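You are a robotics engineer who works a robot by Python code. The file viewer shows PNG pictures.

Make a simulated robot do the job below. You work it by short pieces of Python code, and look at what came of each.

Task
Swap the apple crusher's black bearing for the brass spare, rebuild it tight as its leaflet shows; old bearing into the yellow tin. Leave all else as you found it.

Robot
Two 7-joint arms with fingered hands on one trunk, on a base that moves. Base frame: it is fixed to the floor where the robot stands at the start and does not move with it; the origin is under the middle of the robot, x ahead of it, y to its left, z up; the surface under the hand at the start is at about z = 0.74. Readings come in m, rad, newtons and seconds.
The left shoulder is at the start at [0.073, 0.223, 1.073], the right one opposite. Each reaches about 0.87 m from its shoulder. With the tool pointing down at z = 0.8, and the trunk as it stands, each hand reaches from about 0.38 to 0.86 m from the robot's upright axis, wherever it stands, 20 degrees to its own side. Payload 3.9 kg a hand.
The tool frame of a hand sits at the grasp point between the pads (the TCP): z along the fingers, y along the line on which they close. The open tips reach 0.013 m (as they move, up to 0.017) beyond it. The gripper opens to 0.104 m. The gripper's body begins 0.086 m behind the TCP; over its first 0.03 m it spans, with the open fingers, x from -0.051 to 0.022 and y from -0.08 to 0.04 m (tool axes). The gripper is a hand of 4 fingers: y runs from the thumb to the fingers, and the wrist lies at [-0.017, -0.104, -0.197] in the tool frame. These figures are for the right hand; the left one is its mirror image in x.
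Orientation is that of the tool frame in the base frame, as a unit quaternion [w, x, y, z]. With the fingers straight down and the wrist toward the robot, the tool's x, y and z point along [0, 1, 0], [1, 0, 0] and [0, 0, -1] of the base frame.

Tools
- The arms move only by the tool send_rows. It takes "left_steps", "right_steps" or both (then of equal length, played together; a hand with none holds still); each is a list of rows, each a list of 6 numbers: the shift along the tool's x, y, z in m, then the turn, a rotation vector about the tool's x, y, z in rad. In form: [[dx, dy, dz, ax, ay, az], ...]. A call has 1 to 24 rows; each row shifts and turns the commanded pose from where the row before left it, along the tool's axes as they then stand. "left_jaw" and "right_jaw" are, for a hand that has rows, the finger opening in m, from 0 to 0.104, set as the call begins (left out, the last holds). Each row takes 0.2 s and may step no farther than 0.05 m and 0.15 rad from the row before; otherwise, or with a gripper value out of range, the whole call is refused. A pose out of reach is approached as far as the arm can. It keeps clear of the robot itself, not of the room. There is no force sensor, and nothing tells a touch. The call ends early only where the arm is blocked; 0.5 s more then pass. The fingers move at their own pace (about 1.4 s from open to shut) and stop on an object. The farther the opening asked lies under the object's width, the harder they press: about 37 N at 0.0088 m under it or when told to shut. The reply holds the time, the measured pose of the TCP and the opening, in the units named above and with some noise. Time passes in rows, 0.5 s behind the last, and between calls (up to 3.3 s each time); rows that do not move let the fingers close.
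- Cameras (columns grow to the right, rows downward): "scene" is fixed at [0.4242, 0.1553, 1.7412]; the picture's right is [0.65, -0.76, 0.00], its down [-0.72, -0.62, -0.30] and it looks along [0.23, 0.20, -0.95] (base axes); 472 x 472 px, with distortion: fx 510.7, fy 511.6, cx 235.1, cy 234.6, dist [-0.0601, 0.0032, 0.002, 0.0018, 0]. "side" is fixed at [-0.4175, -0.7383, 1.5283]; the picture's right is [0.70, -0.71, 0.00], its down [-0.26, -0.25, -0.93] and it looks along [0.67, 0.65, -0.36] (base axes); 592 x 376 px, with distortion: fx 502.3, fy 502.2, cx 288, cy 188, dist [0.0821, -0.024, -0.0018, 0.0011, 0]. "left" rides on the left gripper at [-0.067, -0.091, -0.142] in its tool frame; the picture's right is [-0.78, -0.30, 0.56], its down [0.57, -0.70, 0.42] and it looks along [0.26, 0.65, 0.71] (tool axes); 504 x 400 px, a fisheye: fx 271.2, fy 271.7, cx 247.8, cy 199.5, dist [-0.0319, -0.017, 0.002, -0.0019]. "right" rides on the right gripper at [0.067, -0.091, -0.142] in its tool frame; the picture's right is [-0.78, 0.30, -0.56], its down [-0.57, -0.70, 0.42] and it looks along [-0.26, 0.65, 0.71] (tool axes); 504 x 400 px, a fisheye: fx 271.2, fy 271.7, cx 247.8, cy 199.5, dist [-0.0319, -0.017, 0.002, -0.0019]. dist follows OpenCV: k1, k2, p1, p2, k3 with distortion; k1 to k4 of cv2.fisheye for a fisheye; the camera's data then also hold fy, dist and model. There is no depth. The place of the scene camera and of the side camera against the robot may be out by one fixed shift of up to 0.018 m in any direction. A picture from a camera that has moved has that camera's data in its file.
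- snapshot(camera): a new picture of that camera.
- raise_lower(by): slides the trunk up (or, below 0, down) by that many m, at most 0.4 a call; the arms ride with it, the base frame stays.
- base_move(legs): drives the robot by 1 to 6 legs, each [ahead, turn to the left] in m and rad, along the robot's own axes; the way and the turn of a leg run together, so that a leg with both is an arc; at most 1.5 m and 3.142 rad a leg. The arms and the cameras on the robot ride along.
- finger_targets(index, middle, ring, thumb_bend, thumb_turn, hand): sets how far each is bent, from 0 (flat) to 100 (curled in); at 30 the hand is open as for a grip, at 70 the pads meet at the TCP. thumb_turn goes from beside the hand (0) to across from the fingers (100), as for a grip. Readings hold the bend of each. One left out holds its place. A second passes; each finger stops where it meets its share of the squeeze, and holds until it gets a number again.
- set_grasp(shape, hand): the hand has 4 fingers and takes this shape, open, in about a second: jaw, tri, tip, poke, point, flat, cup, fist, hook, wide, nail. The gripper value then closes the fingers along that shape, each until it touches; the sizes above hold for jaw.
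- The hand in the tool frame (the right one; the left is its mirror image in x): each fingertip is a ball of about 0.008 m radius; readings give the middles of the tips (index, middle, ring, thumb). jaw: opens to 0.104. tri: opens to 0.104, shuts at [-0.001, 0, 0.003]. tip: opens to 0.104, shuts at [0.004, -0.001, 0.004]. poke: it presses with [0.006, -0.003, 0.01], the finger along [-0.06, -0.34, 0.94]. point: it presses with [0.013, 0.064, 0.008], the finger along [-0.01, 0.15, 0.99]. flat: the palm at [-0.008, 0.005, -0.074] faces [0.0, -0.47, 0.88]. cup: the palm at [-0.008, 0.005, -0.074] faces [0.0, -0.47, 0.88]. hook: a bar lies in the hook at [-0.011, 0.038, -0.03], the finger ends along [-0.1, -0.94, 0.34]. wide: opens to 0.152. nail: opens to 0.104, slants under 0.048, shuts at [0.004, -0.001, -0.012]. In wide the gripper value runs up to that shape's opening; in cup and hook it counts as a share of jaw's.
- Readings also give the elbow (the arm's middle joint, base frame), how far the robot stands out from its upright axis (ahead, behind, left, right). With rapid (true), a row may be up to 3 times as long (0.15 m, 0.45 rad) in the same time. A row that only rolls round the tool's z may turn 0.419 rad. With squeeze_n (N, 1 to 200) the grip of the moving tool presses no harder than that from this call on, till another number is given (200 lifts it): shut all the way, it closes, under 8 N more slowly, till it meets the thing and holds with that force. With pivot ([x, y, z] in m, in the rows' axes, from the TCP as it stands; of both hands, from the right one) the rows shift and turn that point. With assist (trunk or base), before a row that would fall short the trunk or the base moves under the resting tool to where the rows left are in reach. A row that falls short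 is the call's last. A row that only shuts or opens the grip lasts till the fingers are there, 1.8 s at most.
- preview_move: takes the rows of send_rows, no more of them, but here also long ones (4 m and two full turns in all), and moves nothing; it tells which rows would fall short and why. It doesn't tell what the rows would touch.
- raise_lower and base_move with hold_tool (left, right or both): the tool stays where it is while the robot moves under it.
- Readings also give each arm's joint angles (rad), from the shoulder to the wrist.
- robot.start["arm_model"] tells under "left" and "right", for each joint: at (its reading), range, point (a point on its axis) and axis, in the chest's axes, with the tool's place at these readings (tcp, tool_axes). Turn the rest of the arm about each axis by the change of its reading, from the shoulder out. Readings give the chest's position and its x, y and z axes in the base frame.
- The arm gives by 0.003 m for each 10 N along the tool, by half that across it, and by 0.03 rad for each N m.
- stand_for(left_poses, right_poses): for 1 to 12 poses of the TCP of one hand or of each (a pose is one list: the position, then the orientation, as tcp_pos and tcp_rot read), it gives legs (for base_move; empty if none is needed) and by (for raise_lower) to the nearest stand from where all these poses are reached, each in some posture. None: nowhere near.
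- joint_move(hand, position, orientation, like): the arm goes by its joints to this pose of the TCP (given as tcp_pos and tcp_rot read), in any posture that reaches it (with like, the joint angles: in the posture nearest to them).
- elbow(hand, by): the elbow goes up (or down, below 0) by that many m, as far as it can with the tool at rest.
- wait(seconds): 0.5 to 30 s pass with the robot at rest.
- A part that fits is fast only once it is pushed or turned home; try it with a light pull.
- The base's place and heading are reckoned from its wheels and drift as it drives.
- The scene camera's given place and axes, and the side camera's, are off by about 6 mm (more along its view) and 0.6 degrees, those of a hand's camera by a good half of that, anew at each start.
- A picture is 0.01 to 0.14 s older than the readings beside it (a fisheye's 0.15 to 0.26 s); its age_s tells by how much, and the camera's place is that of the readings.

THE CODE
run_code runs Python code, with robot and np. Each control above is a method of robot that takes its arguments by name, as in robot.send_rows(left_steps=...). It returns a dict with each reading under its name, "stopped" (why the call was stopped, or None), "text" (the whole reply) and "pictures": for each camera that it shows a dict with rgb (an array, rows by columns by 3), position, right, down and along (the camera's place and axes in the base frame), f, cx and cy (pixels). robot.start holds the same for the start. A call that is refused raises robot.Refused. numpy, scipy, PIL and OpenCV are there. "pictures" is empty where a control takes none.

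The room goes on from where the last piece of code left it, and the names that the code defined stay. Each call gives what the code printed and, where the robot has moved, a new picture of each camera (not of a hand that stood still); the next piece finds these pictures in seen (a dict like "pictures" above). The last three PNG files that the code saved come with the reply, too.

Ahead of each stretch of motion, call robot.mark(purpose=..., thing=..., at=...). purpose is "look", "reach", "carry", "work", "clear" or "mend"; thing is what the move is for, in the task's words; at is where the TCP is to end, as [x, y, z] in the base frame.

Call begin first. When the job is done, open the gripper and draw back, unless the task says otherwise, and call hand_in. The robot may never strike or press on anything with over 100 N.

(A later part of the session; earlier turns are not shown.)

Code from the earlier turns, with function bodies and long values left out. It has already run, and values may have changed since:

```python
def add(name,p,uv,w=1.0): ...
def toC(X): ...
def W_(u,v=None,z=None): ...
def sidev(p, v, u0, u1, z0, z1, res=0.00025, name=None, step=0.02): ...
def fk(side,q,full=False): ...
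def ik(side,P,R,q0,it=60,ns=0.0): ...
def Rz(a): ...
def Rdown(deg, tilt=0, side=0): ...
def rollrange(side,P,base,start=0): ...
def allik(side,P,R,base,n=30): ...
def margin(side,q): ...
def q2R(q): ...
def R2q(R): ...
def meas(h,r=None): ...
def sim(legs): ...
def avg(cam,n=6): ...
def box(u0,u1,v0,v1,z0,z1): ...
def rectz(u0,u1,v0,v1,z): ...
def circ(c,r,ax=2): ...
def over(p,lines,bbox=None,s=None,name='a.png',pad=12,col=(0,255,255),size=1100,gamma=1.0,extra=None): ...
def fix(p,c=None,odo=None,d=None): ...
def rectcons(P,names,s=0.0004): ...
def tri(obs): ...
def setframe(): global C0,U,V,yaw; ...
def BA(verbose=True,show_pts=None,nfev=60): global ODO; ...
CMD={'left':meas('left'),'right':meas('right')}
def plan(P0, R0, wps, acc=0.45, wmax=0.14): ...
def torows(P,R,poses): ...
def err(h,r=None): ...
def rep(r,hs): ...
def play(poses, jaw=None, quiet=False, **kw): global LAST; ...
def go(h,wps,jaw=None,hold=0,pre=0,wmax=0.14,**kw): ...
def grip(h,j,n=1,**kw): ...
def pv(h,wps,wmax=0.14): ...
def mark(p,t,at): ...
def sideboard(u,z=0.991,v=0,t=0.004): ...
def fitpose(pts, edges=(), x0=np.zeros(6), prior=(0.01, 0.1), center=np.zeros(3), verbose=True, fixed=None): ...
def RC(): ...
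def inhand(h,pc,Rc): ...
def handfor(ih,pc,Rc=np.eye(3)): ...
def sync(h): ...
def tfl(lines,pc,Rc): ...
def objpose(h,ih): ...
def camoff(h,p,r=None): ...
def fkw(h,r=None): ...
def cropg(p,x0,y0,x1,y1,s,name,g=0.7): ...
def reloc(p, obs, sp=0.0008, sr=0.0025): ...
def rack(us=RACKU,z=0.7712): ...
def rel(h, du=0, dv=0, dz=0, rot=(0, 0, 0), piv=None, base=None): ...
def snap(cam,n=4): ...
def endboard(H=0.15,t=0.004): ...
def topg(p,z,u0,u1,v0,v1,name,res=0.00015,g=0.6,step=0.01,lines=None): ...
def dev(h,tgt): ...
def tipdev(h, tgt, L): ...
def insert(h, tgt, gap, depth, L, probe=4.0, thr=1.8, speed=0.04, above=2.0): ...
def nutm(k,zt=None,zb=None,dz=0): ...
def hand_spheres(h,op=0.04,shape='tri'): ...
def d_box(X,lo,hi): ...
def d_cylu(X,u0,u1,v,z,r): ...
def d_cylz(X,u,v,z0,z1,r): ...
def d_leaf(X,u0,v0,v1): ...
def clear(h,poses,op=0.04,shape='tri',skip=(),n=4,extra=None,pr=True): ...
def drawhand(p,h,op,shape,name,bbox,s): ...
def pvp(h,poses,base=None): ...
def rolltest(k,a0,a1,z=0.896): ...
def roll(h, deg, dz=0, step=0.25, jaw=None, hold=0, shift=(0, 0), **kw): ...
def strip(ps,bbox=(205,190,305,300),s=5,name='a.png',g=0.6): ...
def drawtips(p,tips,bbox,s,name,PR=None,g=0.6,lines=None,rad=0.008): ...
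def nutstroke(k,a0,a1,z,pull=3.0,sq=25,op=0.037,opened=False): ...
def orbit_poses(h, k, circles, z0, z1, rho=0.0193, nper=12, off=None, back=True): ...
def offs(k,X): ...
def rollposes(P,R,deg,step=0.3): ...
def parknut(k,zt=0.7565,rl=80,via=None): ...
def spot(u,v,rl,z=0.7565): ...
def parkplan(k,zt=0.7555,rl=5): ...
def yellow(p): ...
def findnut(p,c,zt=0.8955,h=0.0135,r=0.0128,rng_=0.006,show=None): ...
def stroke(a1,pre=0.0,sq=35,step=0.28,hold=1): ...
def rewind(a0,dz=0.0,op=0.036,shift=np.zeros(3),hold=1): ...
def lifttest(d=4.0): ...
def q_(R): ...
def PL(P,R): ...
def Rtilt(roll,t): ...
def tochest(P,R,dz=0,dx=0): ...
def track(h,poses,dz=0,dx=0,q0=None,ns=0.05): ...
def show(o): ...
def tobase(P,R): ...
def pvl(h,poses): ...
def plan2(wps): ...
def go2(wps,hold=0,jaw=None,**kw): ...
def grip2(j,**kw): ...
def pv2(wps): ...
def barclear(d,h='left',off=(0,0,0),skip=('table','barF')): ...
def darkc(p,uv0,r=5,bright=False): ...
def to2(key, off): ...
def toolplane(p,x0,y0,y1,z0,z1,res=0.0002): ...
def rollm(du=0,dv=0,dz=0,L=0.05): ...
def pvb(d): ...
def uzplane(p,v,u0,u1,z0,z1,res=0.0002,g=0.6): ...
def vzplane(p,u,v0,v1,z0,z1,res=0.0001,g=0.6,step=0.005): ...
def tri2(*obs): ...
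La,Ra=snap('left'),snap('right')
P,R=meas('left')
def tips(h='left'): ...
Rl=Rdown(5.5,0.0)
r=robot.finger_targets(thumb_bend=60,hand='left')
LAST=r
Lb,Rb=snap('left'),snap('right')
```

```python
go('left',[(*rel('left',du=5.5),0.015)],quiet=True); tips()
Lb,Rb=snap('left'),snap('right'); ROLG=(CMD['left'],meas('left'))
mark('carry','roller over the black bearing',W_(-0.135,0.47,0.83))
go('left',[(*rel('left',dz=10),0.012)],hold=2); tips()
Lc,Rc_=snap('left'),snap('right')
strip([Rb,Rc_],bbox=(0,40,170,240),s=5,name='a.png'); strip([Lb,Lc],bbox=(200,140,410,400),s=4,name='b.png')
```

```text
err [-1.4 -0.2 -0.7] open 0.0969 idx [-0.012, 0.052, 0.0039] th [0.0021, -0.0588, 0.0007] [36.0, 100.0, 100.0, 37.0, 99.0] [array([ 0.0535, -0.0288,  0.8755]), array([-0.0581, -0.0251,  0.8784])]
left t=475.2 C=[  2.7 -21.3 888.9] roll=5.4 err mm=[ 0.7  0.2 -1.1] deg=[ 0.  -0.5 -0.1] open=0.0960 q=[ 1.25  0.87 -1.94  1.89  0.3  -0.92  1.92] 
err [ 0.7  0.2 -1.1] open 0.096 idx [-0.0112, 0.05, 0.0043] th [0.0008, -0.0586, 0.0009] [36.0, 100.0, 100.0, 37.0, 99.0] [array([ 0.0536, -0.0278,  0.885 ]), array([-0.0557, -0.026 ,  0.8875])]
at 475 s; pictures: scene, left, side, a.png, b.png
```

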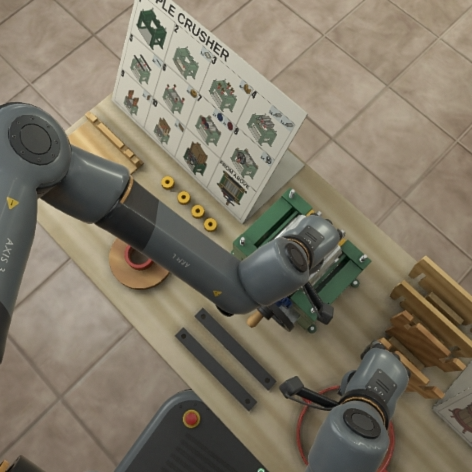

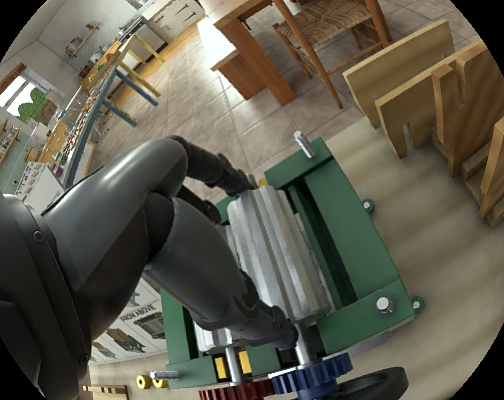

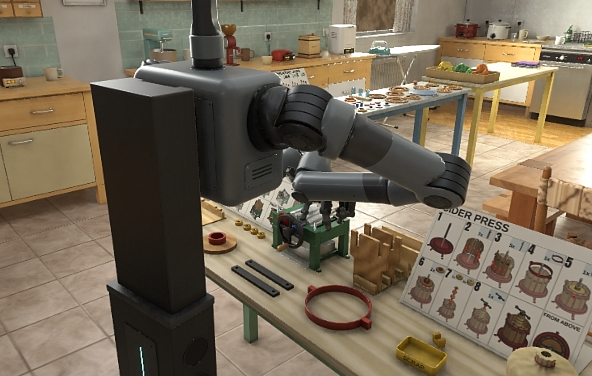

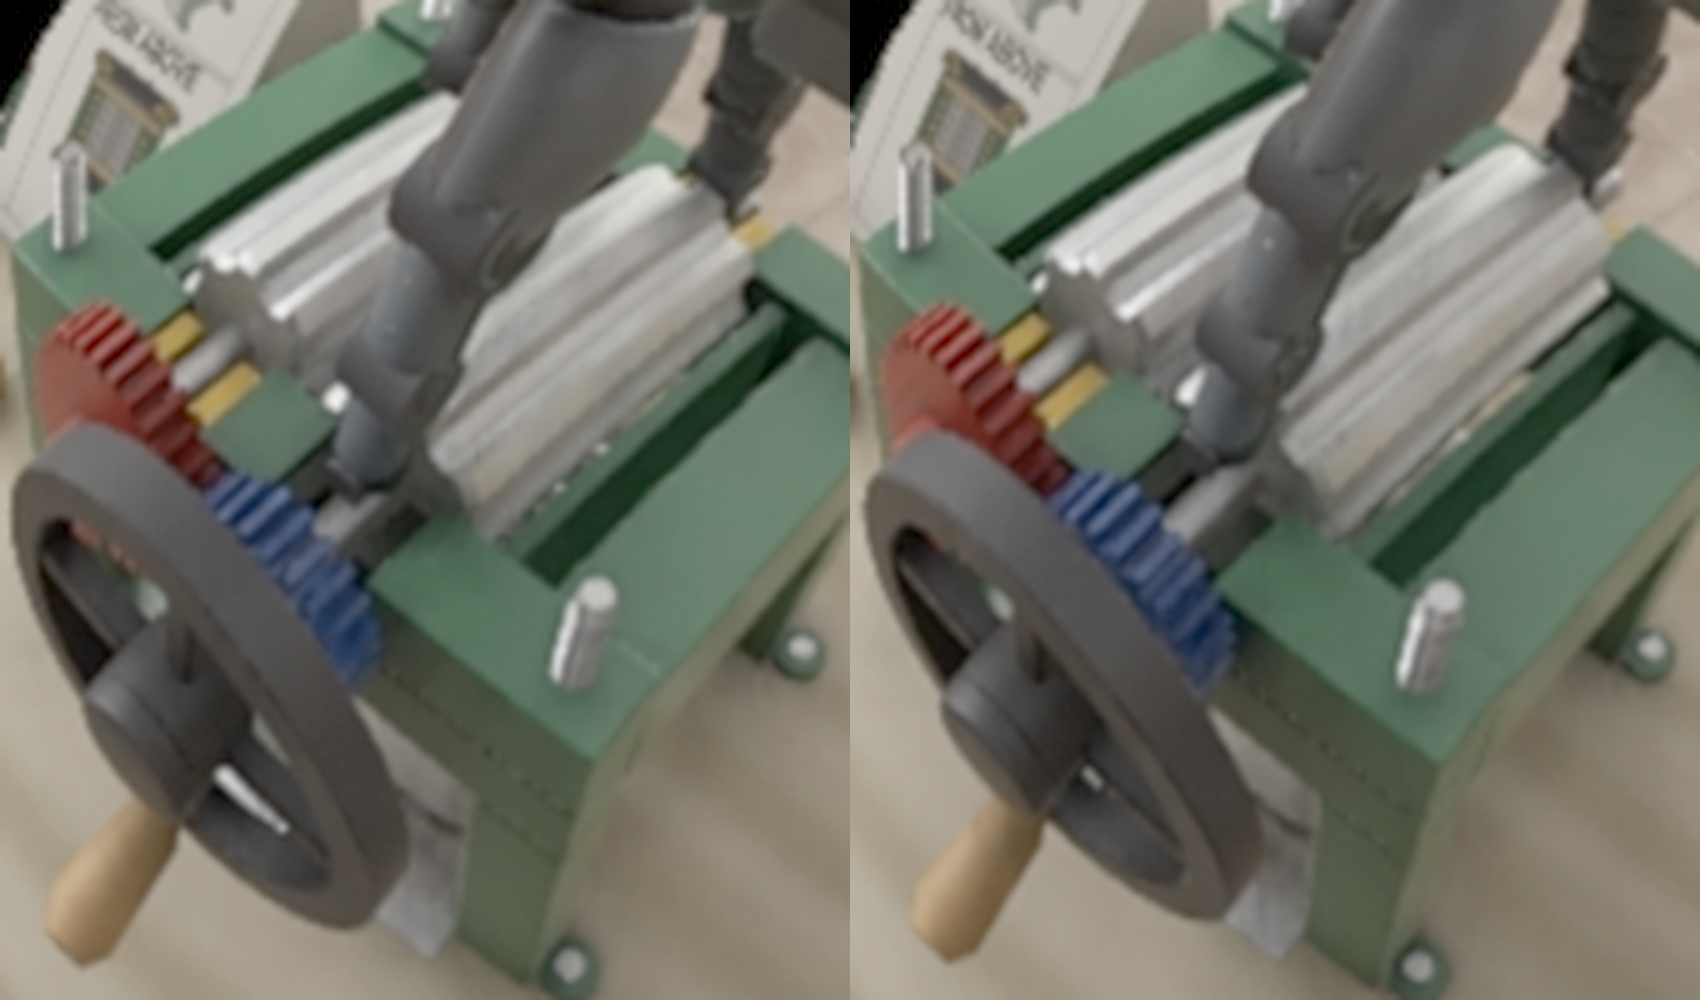

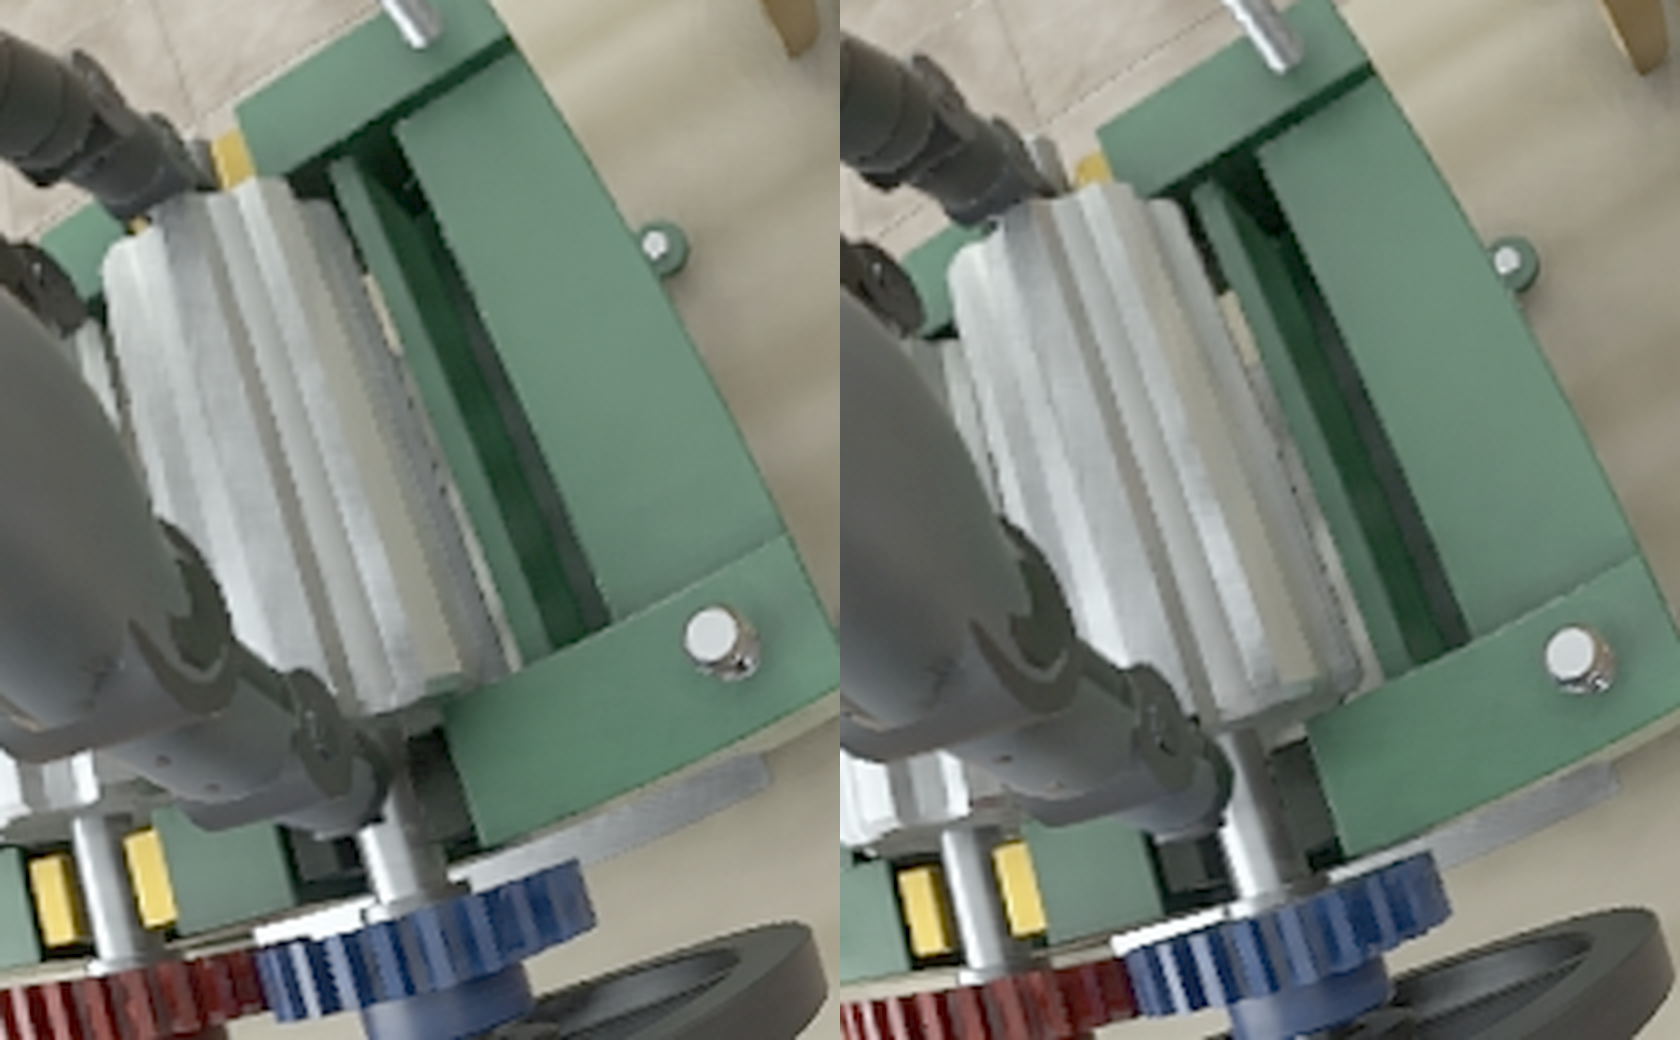

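```python
mark('mend','roller over the black bearing',W_(-0.007,-0.0215,0.878))
go('left',[(*rel('left',dz=-6.5),0.015)],quiet=True); tips()
r=robot.finger_targets(index=26,thumb_bend=30,hand='left'); LAST=r; tips()
Rl=Rdown(5.8,2.0)
go('left',[(W_(-0.0035,-0.0215,0.8795),Rl,0.02,0.001),(W_(-0.0075,-0.0215,0.8782),Rl,0.01)],quiet=True); tips()
La,Ra=snap('left'),snap('right')
r=robot.finger_targets(thumb_bend=62,hand='left'); LAST=r; tips()
Lb,Rb=snap('left'),snap('right')
strip([Ra,Rb],bbox=(0,40,170,240),s=5,name='a.png'); strip([La,Lb],bbox=(200,140,410,400),s=4,name='b.png')
```

```text
err [ 1.9 -0.2  3.2] open 0.096 idx [-0.0112, 0.0514, 0.0051] th [0.0023, -0.0582, 0.001] [36.0, 100.0, 100.0, 37.0, 99.0] [array([ 0.056 , -0.0281,  0.8813]), array([-0.0543, -0.0249,  0.886 ])]
err [ 0.9 -0.2 -0.2] open 0.1086 idx [-0.0128, 0.0611, 0.0017] th [0.0021, -0.0625, 0.0001] [28.0, 100.0, 100.0, 18.0, 99.0] [array([ 0.0649, -0.0288,  0.8818]), array([-0.0596, -0.0255,  0.883 ])]
err [ 1.2 -0.3 -1.5] open 0.1113 idx [-0.0138, 0.068, -0.0013] th [0.0011, -0.0579, 0.0017] [24.0, 100.0, 100.0, 35.0, 99.0] [array([ 0.0628, -0.0286,  0.8757]), array([-0.064 , -0.0266,  0.877 ])]
err [-5.7 -1.1  0.3] open 0.0993 idx [-0.0133, 0.0731, -0.0042] th [-0.0007, -0.0409, 0.0036] [19.0, 100.0, 100.0, 54.0, 99.0] [array([ 0.0609, -0.0285,  0.88  ]), array([-0.054 , -0.0273,  0.8764])]
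at 480 s; pictures: scene, right, left, side, a.png, b.png
```

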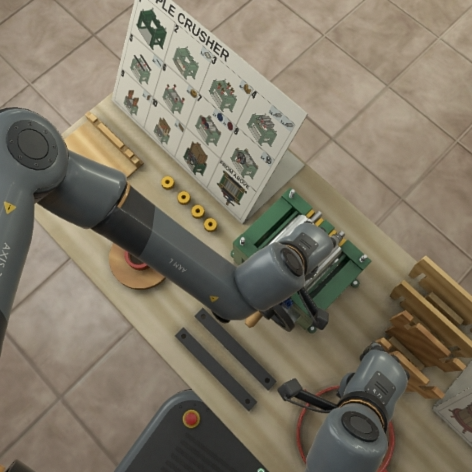

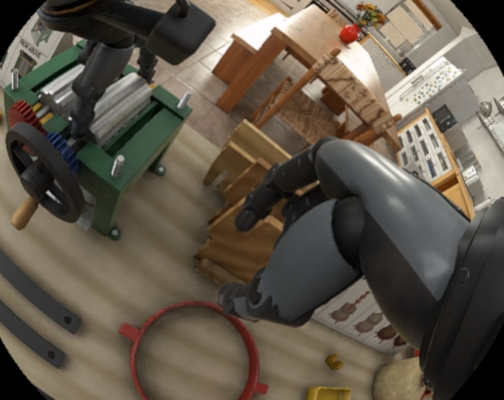

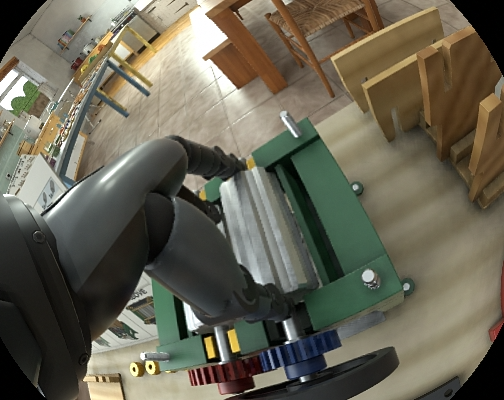

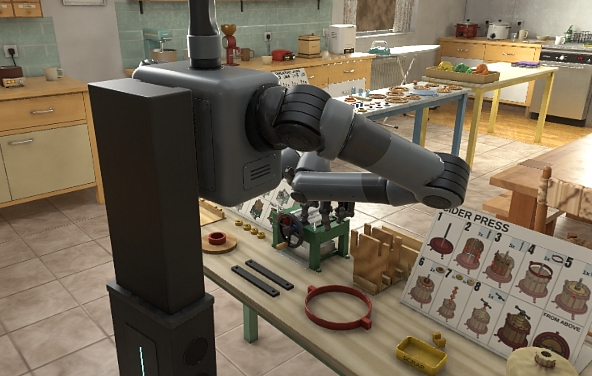

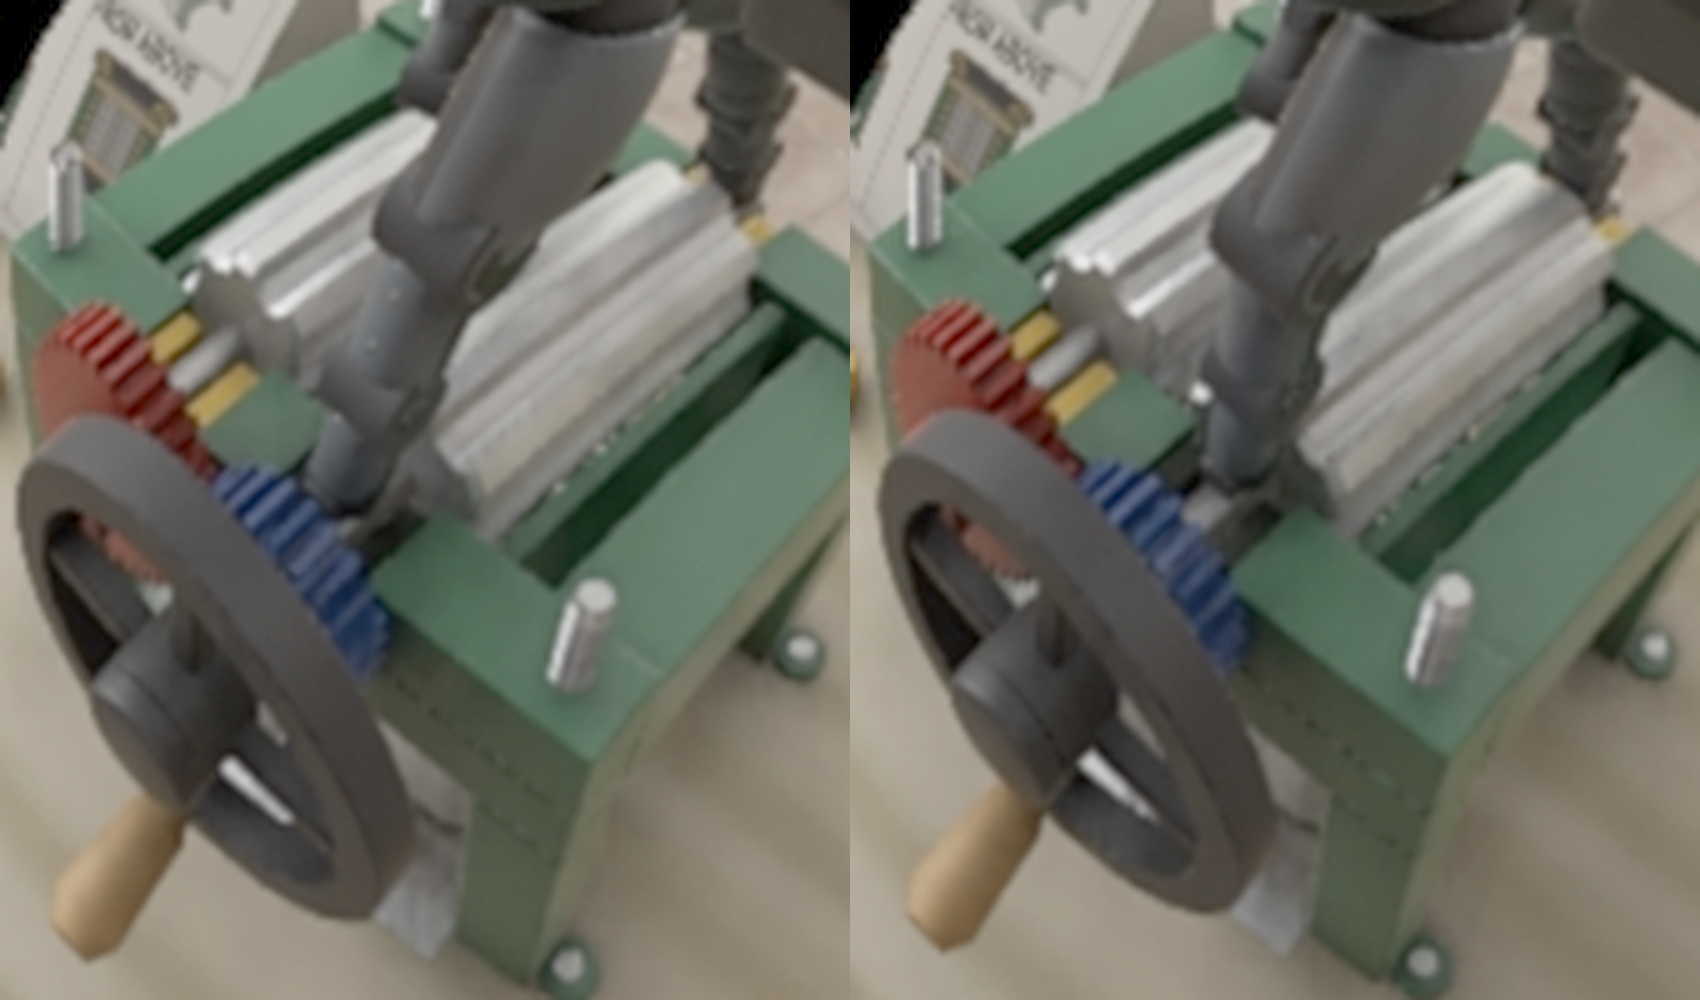

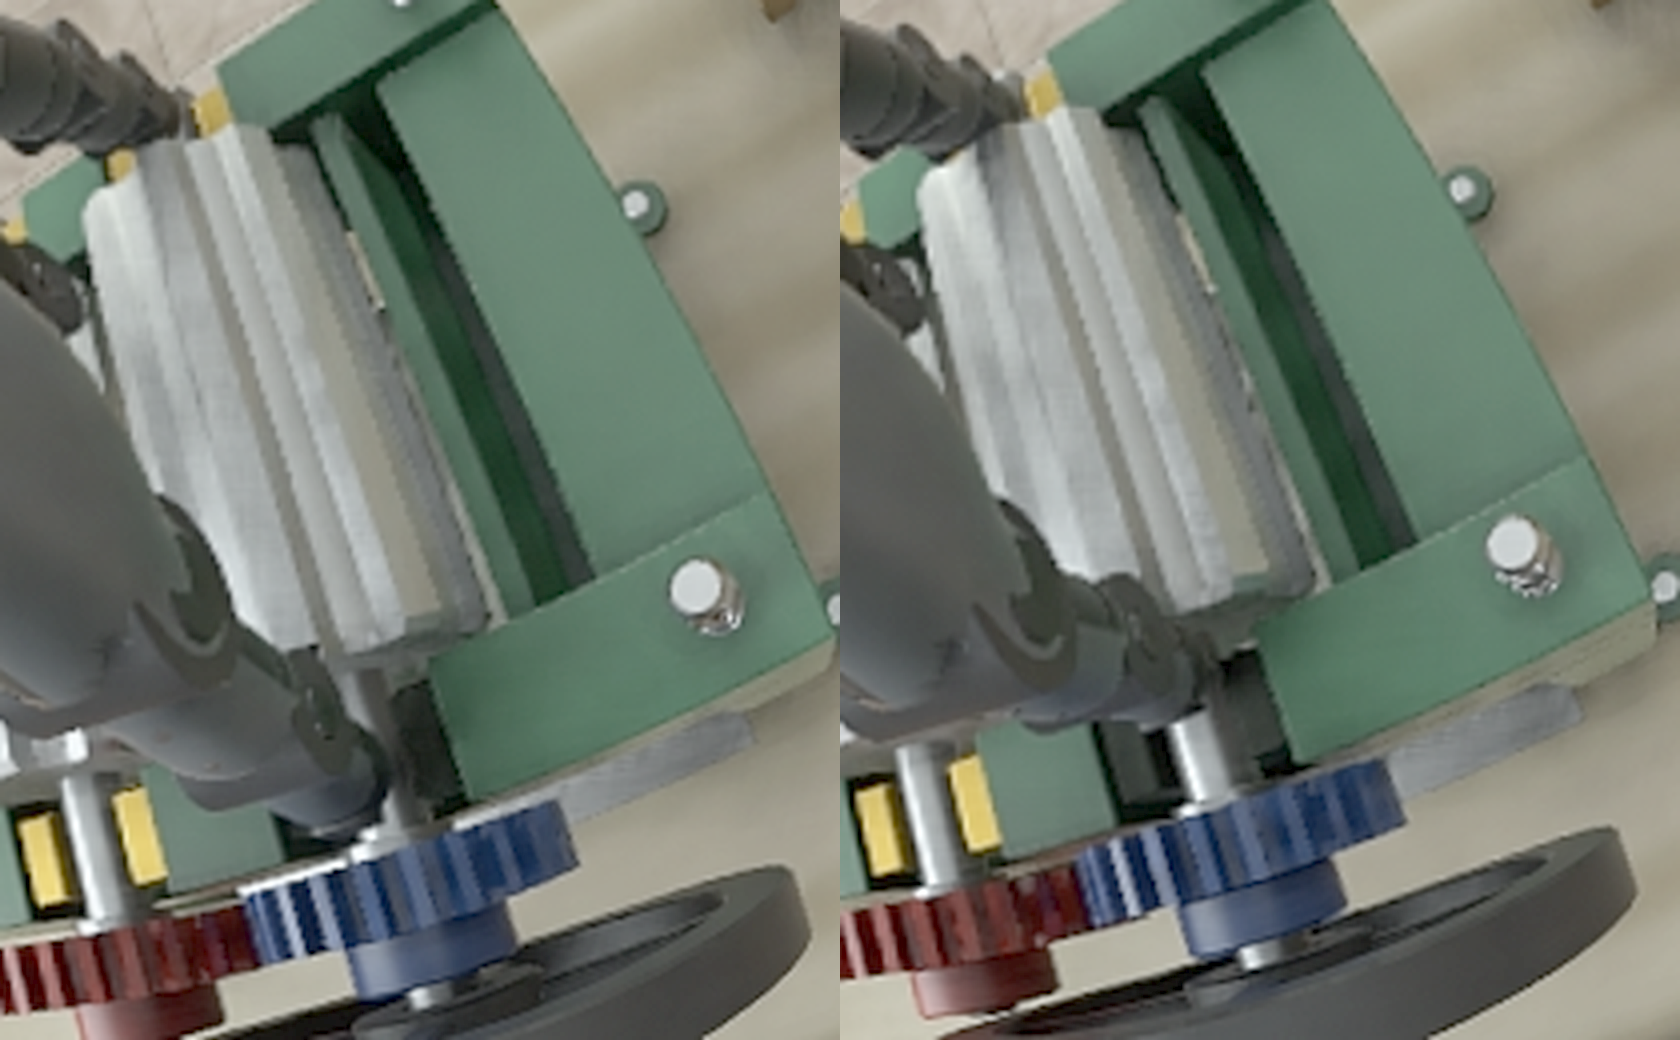

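```python
r=robot.finger_targets(index=60,hand='left'); LAST=r; tips()
Lb,Rb=snap('left'),snap('right')
strip([Ra,Rb],bbox=(0,40,170,240),s=5,name='a.png'); strip([La,Lb],bbox=(200,140,410,400),s=4,name='b.png')
```

```text
err [-5.9 -0.8  0.3] open 0.0992 idx [-0.0133, 0.0731, -0.0042] th [-0.0007, -0.0409, 0.0036] [19.0, 100.0, 100.0, 55.0, 99.0] [array([ 0.0608, -0.0285,  0.8798]), array([-0.0541, -0.0269,  0.8765])]
at 481 s; pictures: scene, side, a.png, b.png
```

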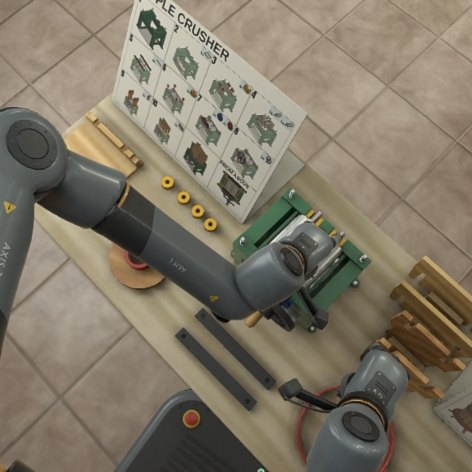

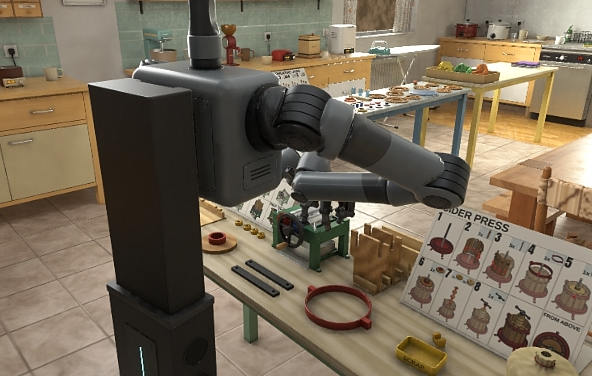

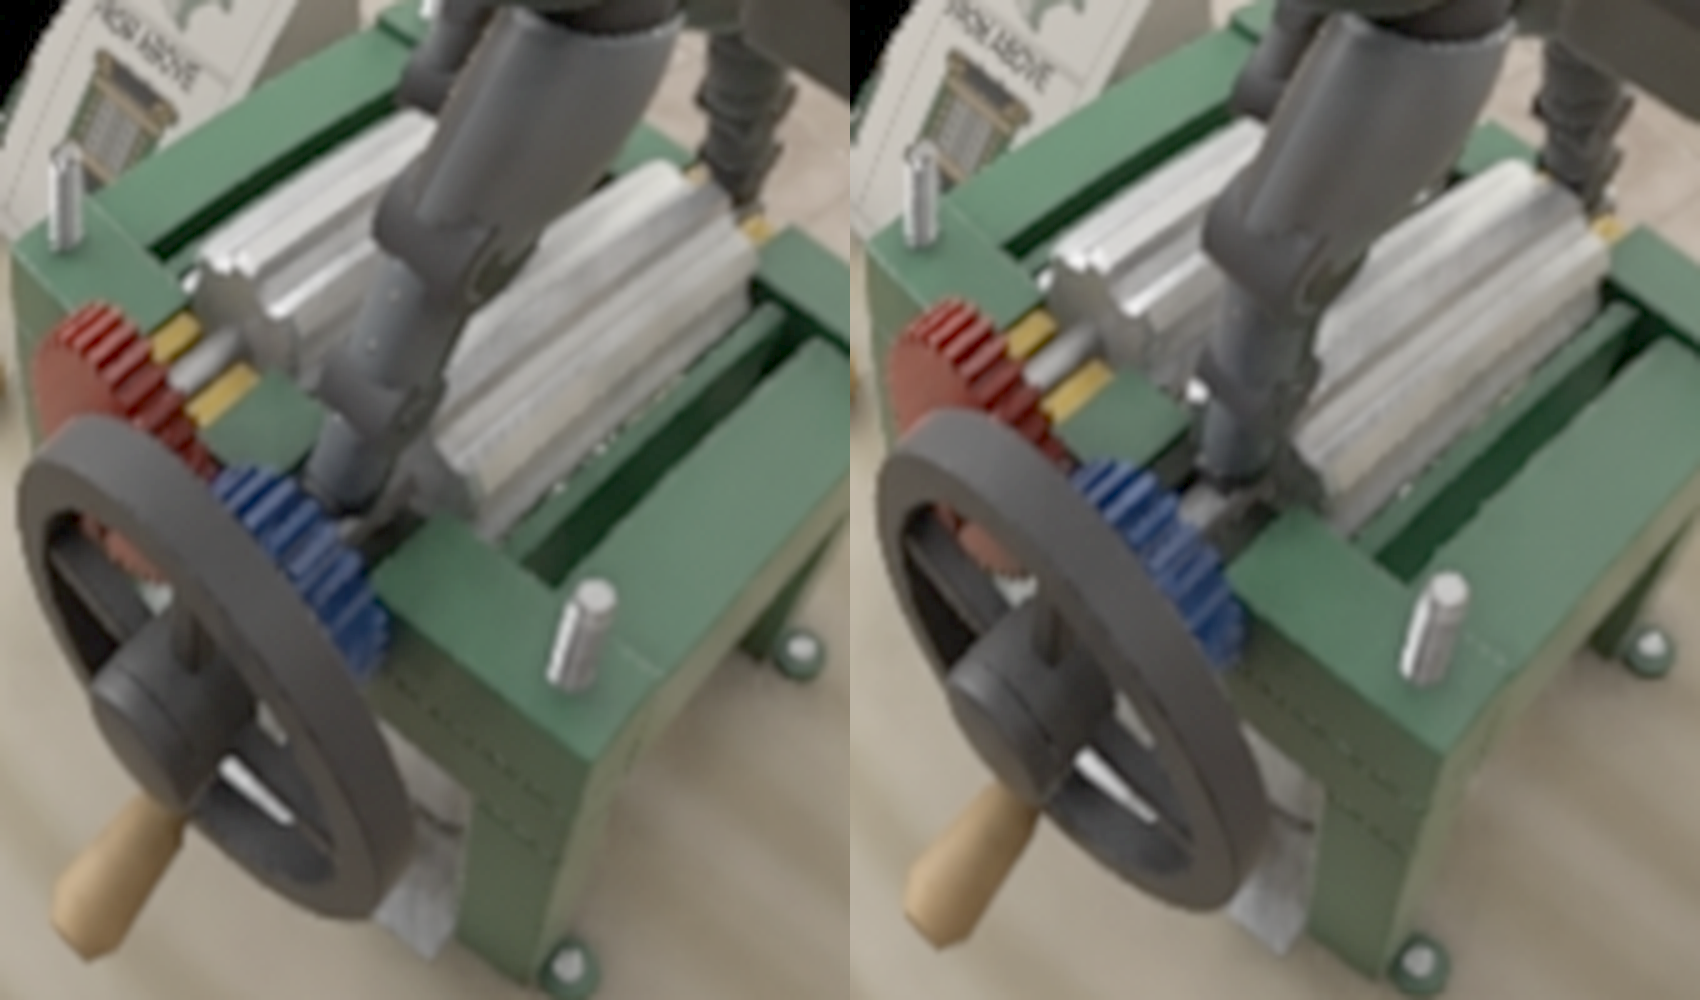

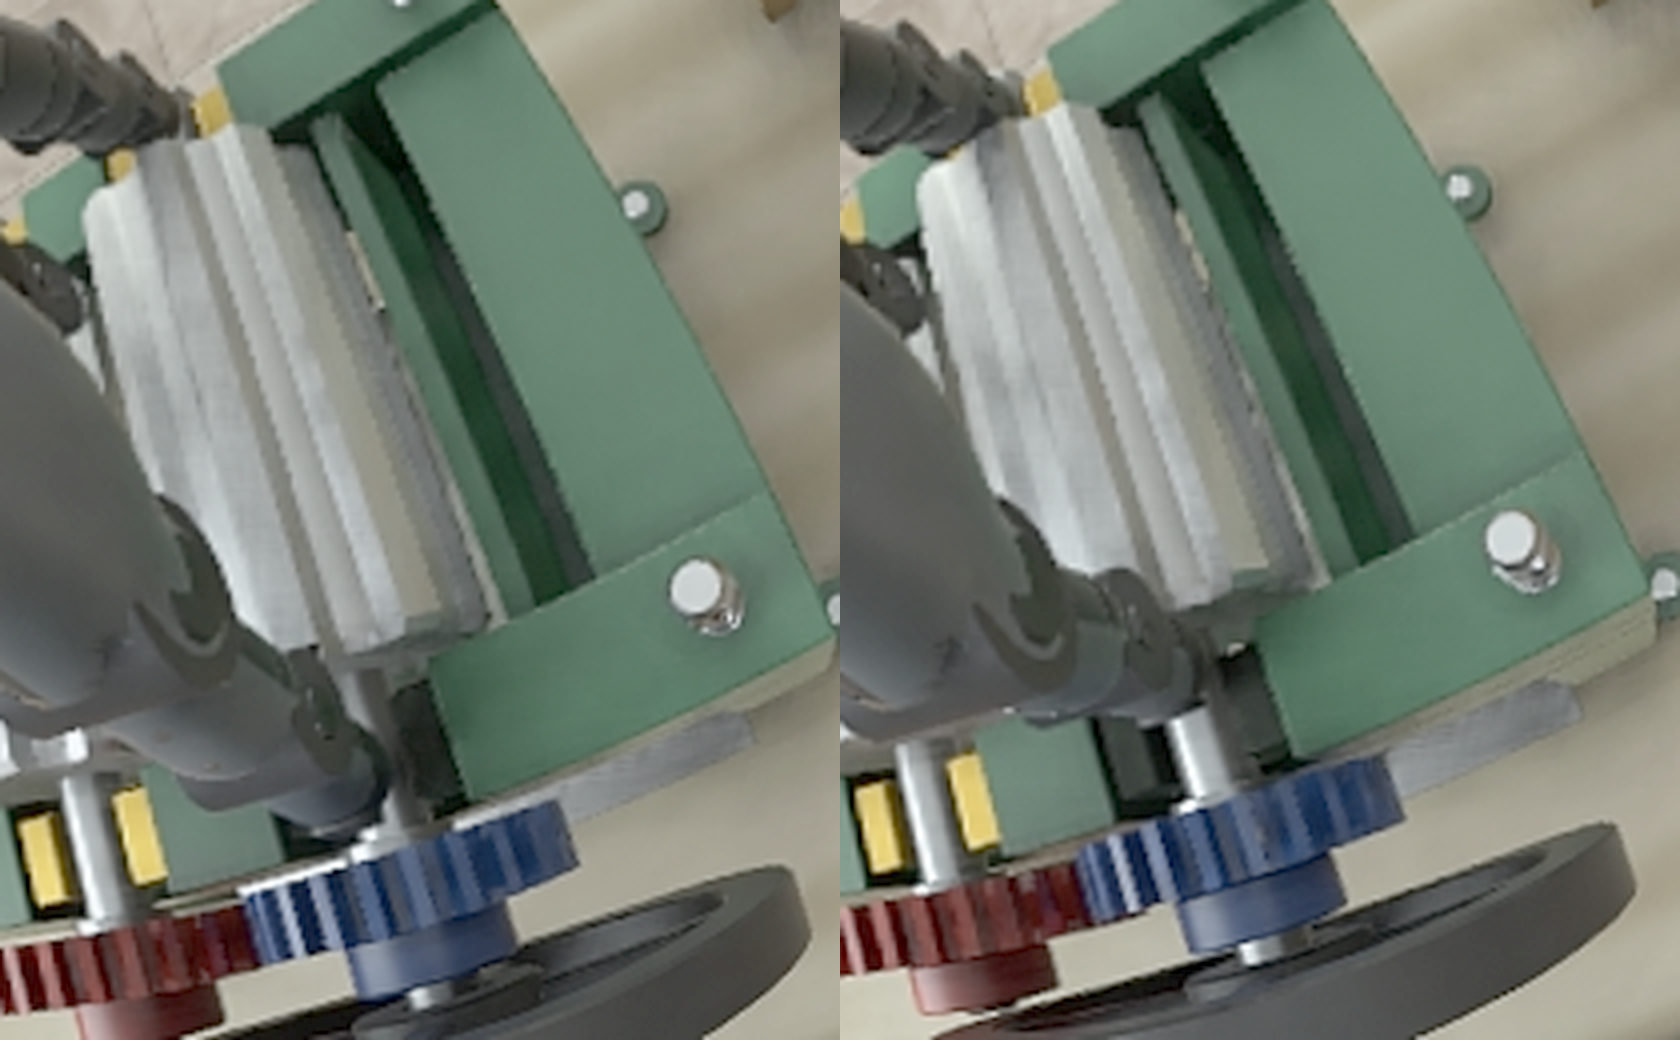

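```python
go('left',[(*rel('left',du=-4),0.01)],hold=1,quiet=True); tips()
Lb,Rb=snap('left'),snap('right')
strip([Ra,Rb],bbox=(0,40,170,240),s=5,name='a.png'); strip([La,Lb],bbox=(200,140,410,400),s=4,name='b.png')
```

```text
err [-3.3 -1.4  1.9] open 0.0989 idx [-0.0139, 0.0744, -0.0047] th [-0.0014, -0.0391, 0.0042] [18.0, 100.0, 100.0, 59.0, 99.0] [array([ 0.0607, -0.0293,  0.8819]), array([-0.0537, -0.0282,  0.8775])]
at 481 s; pictures: scene, side, a.png, b.png
```

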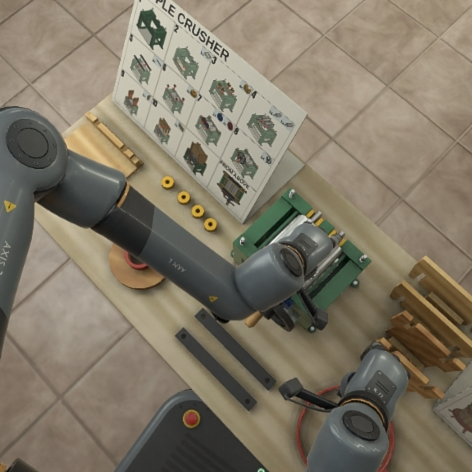

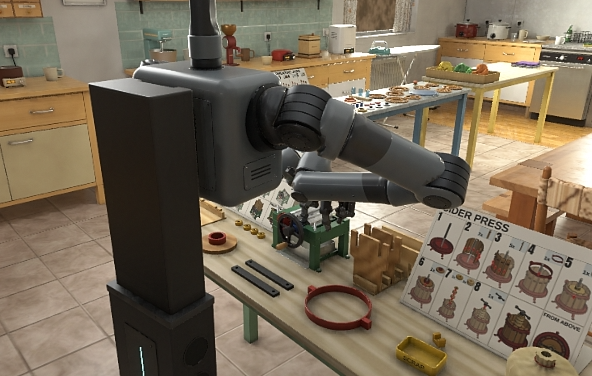

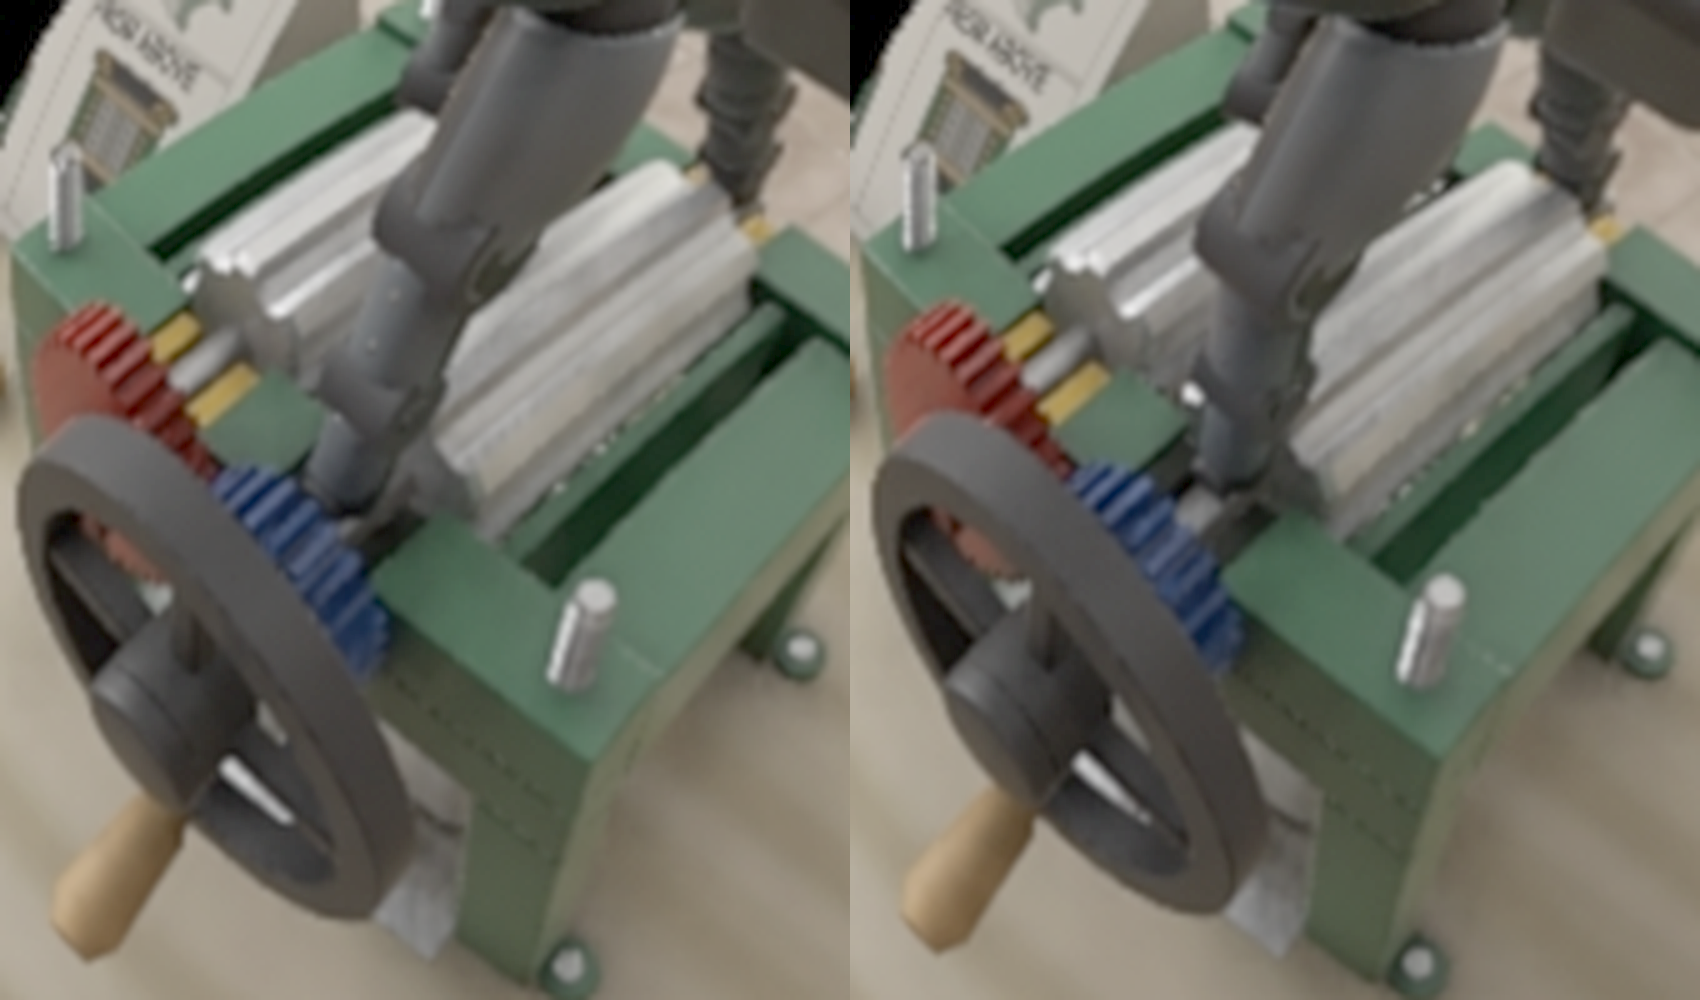

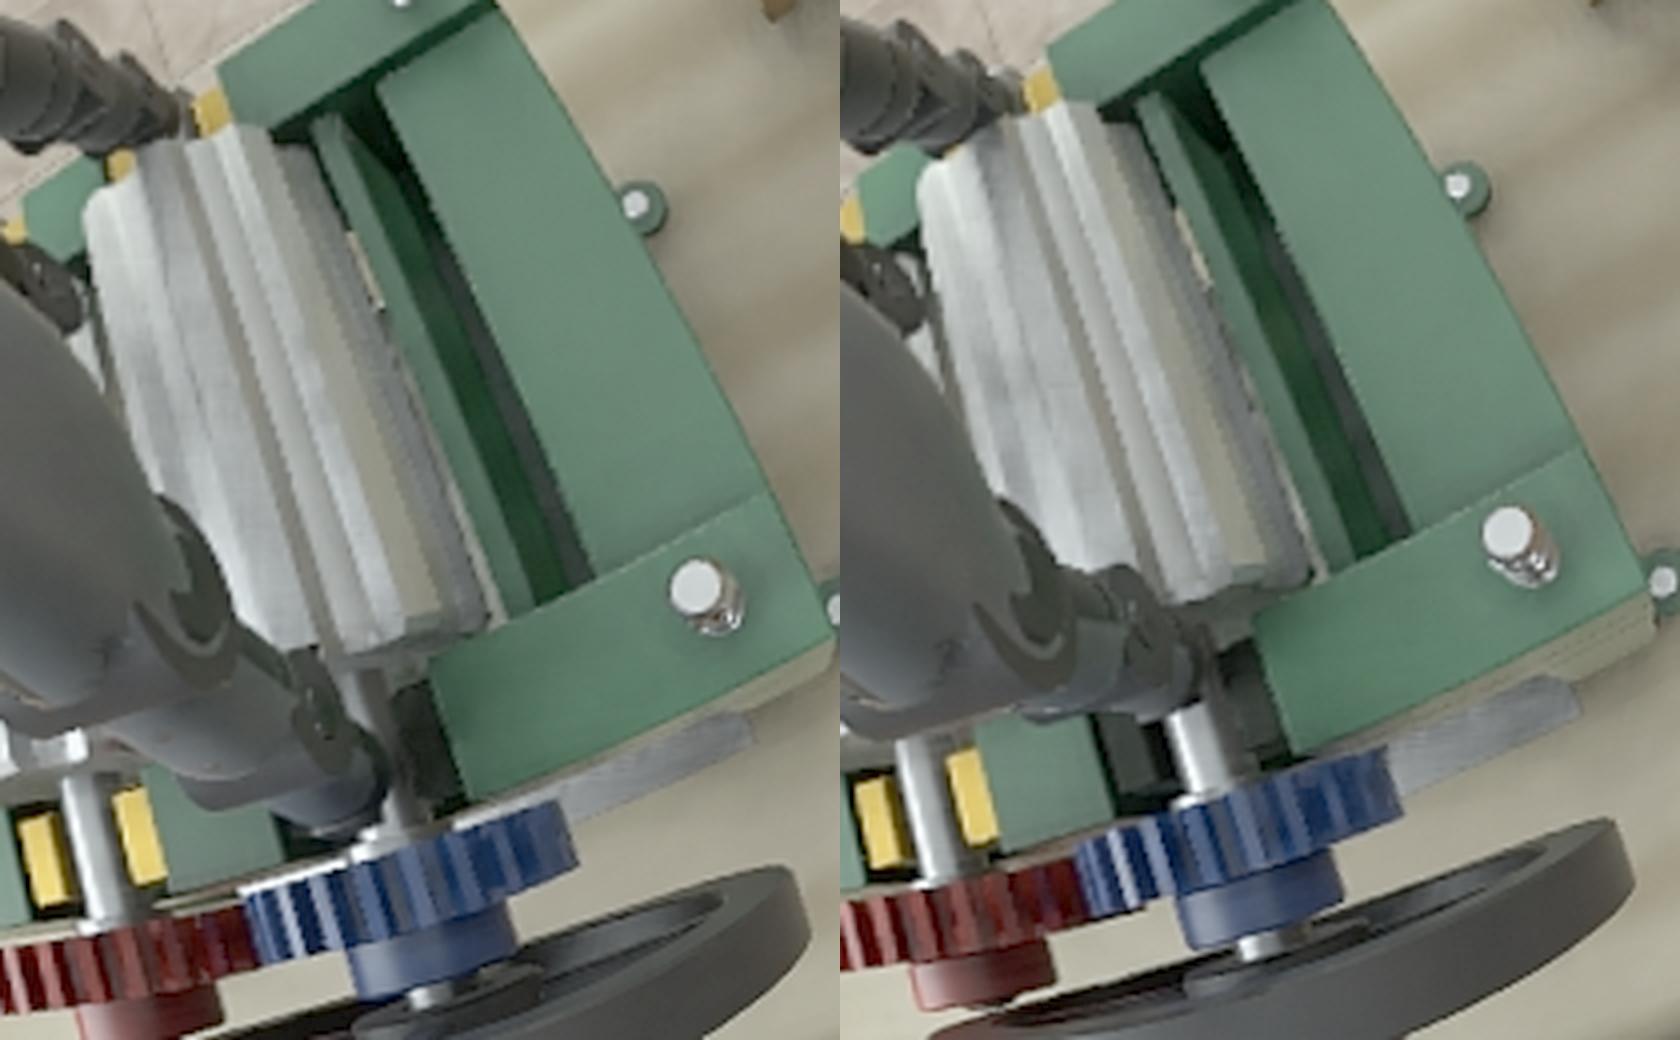

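```python
mark('carry','roller over the black bearing',CMD['left'][0]+[0,0,0.012])
go('left',[(*rel('left',du=-2,dz=12),0.012)],hold=2); tips()
Lc,Rc_=snap('left'),snap('right')
strip([Rb,Rc_],bbox=(0,40,170,240),s=5,name='a.png'); strip([Lb,Lc],bbox=(200,140,410,400),s=4,name='b.png')
```

```text
left t=483.0 C=[-17.7 -21.9 884.9] roll=5.4 err mm=[-4.2 -0.4 -5.3] deg=[-0.1  0.  -0.4] open=0.0957 q=[ 1.23  0.89 -1.93  1.93  0.33 -0.94  1.9 ] 
err [-4.2 -0.4 -5.3] open 0.0957 idx [-0.0147, 0.0748, -0.0046] th [-0.0017, -0.0347, 0.0039] [18.0, 100.0, 100.0, 60.0, 98.0] [array([ 0.0583, -0.0296,  0.8869]), array([-0.0522, -0.0269,  0.8822])]
at 483 s; pictures: scene, left, side, a.png, b.png
```

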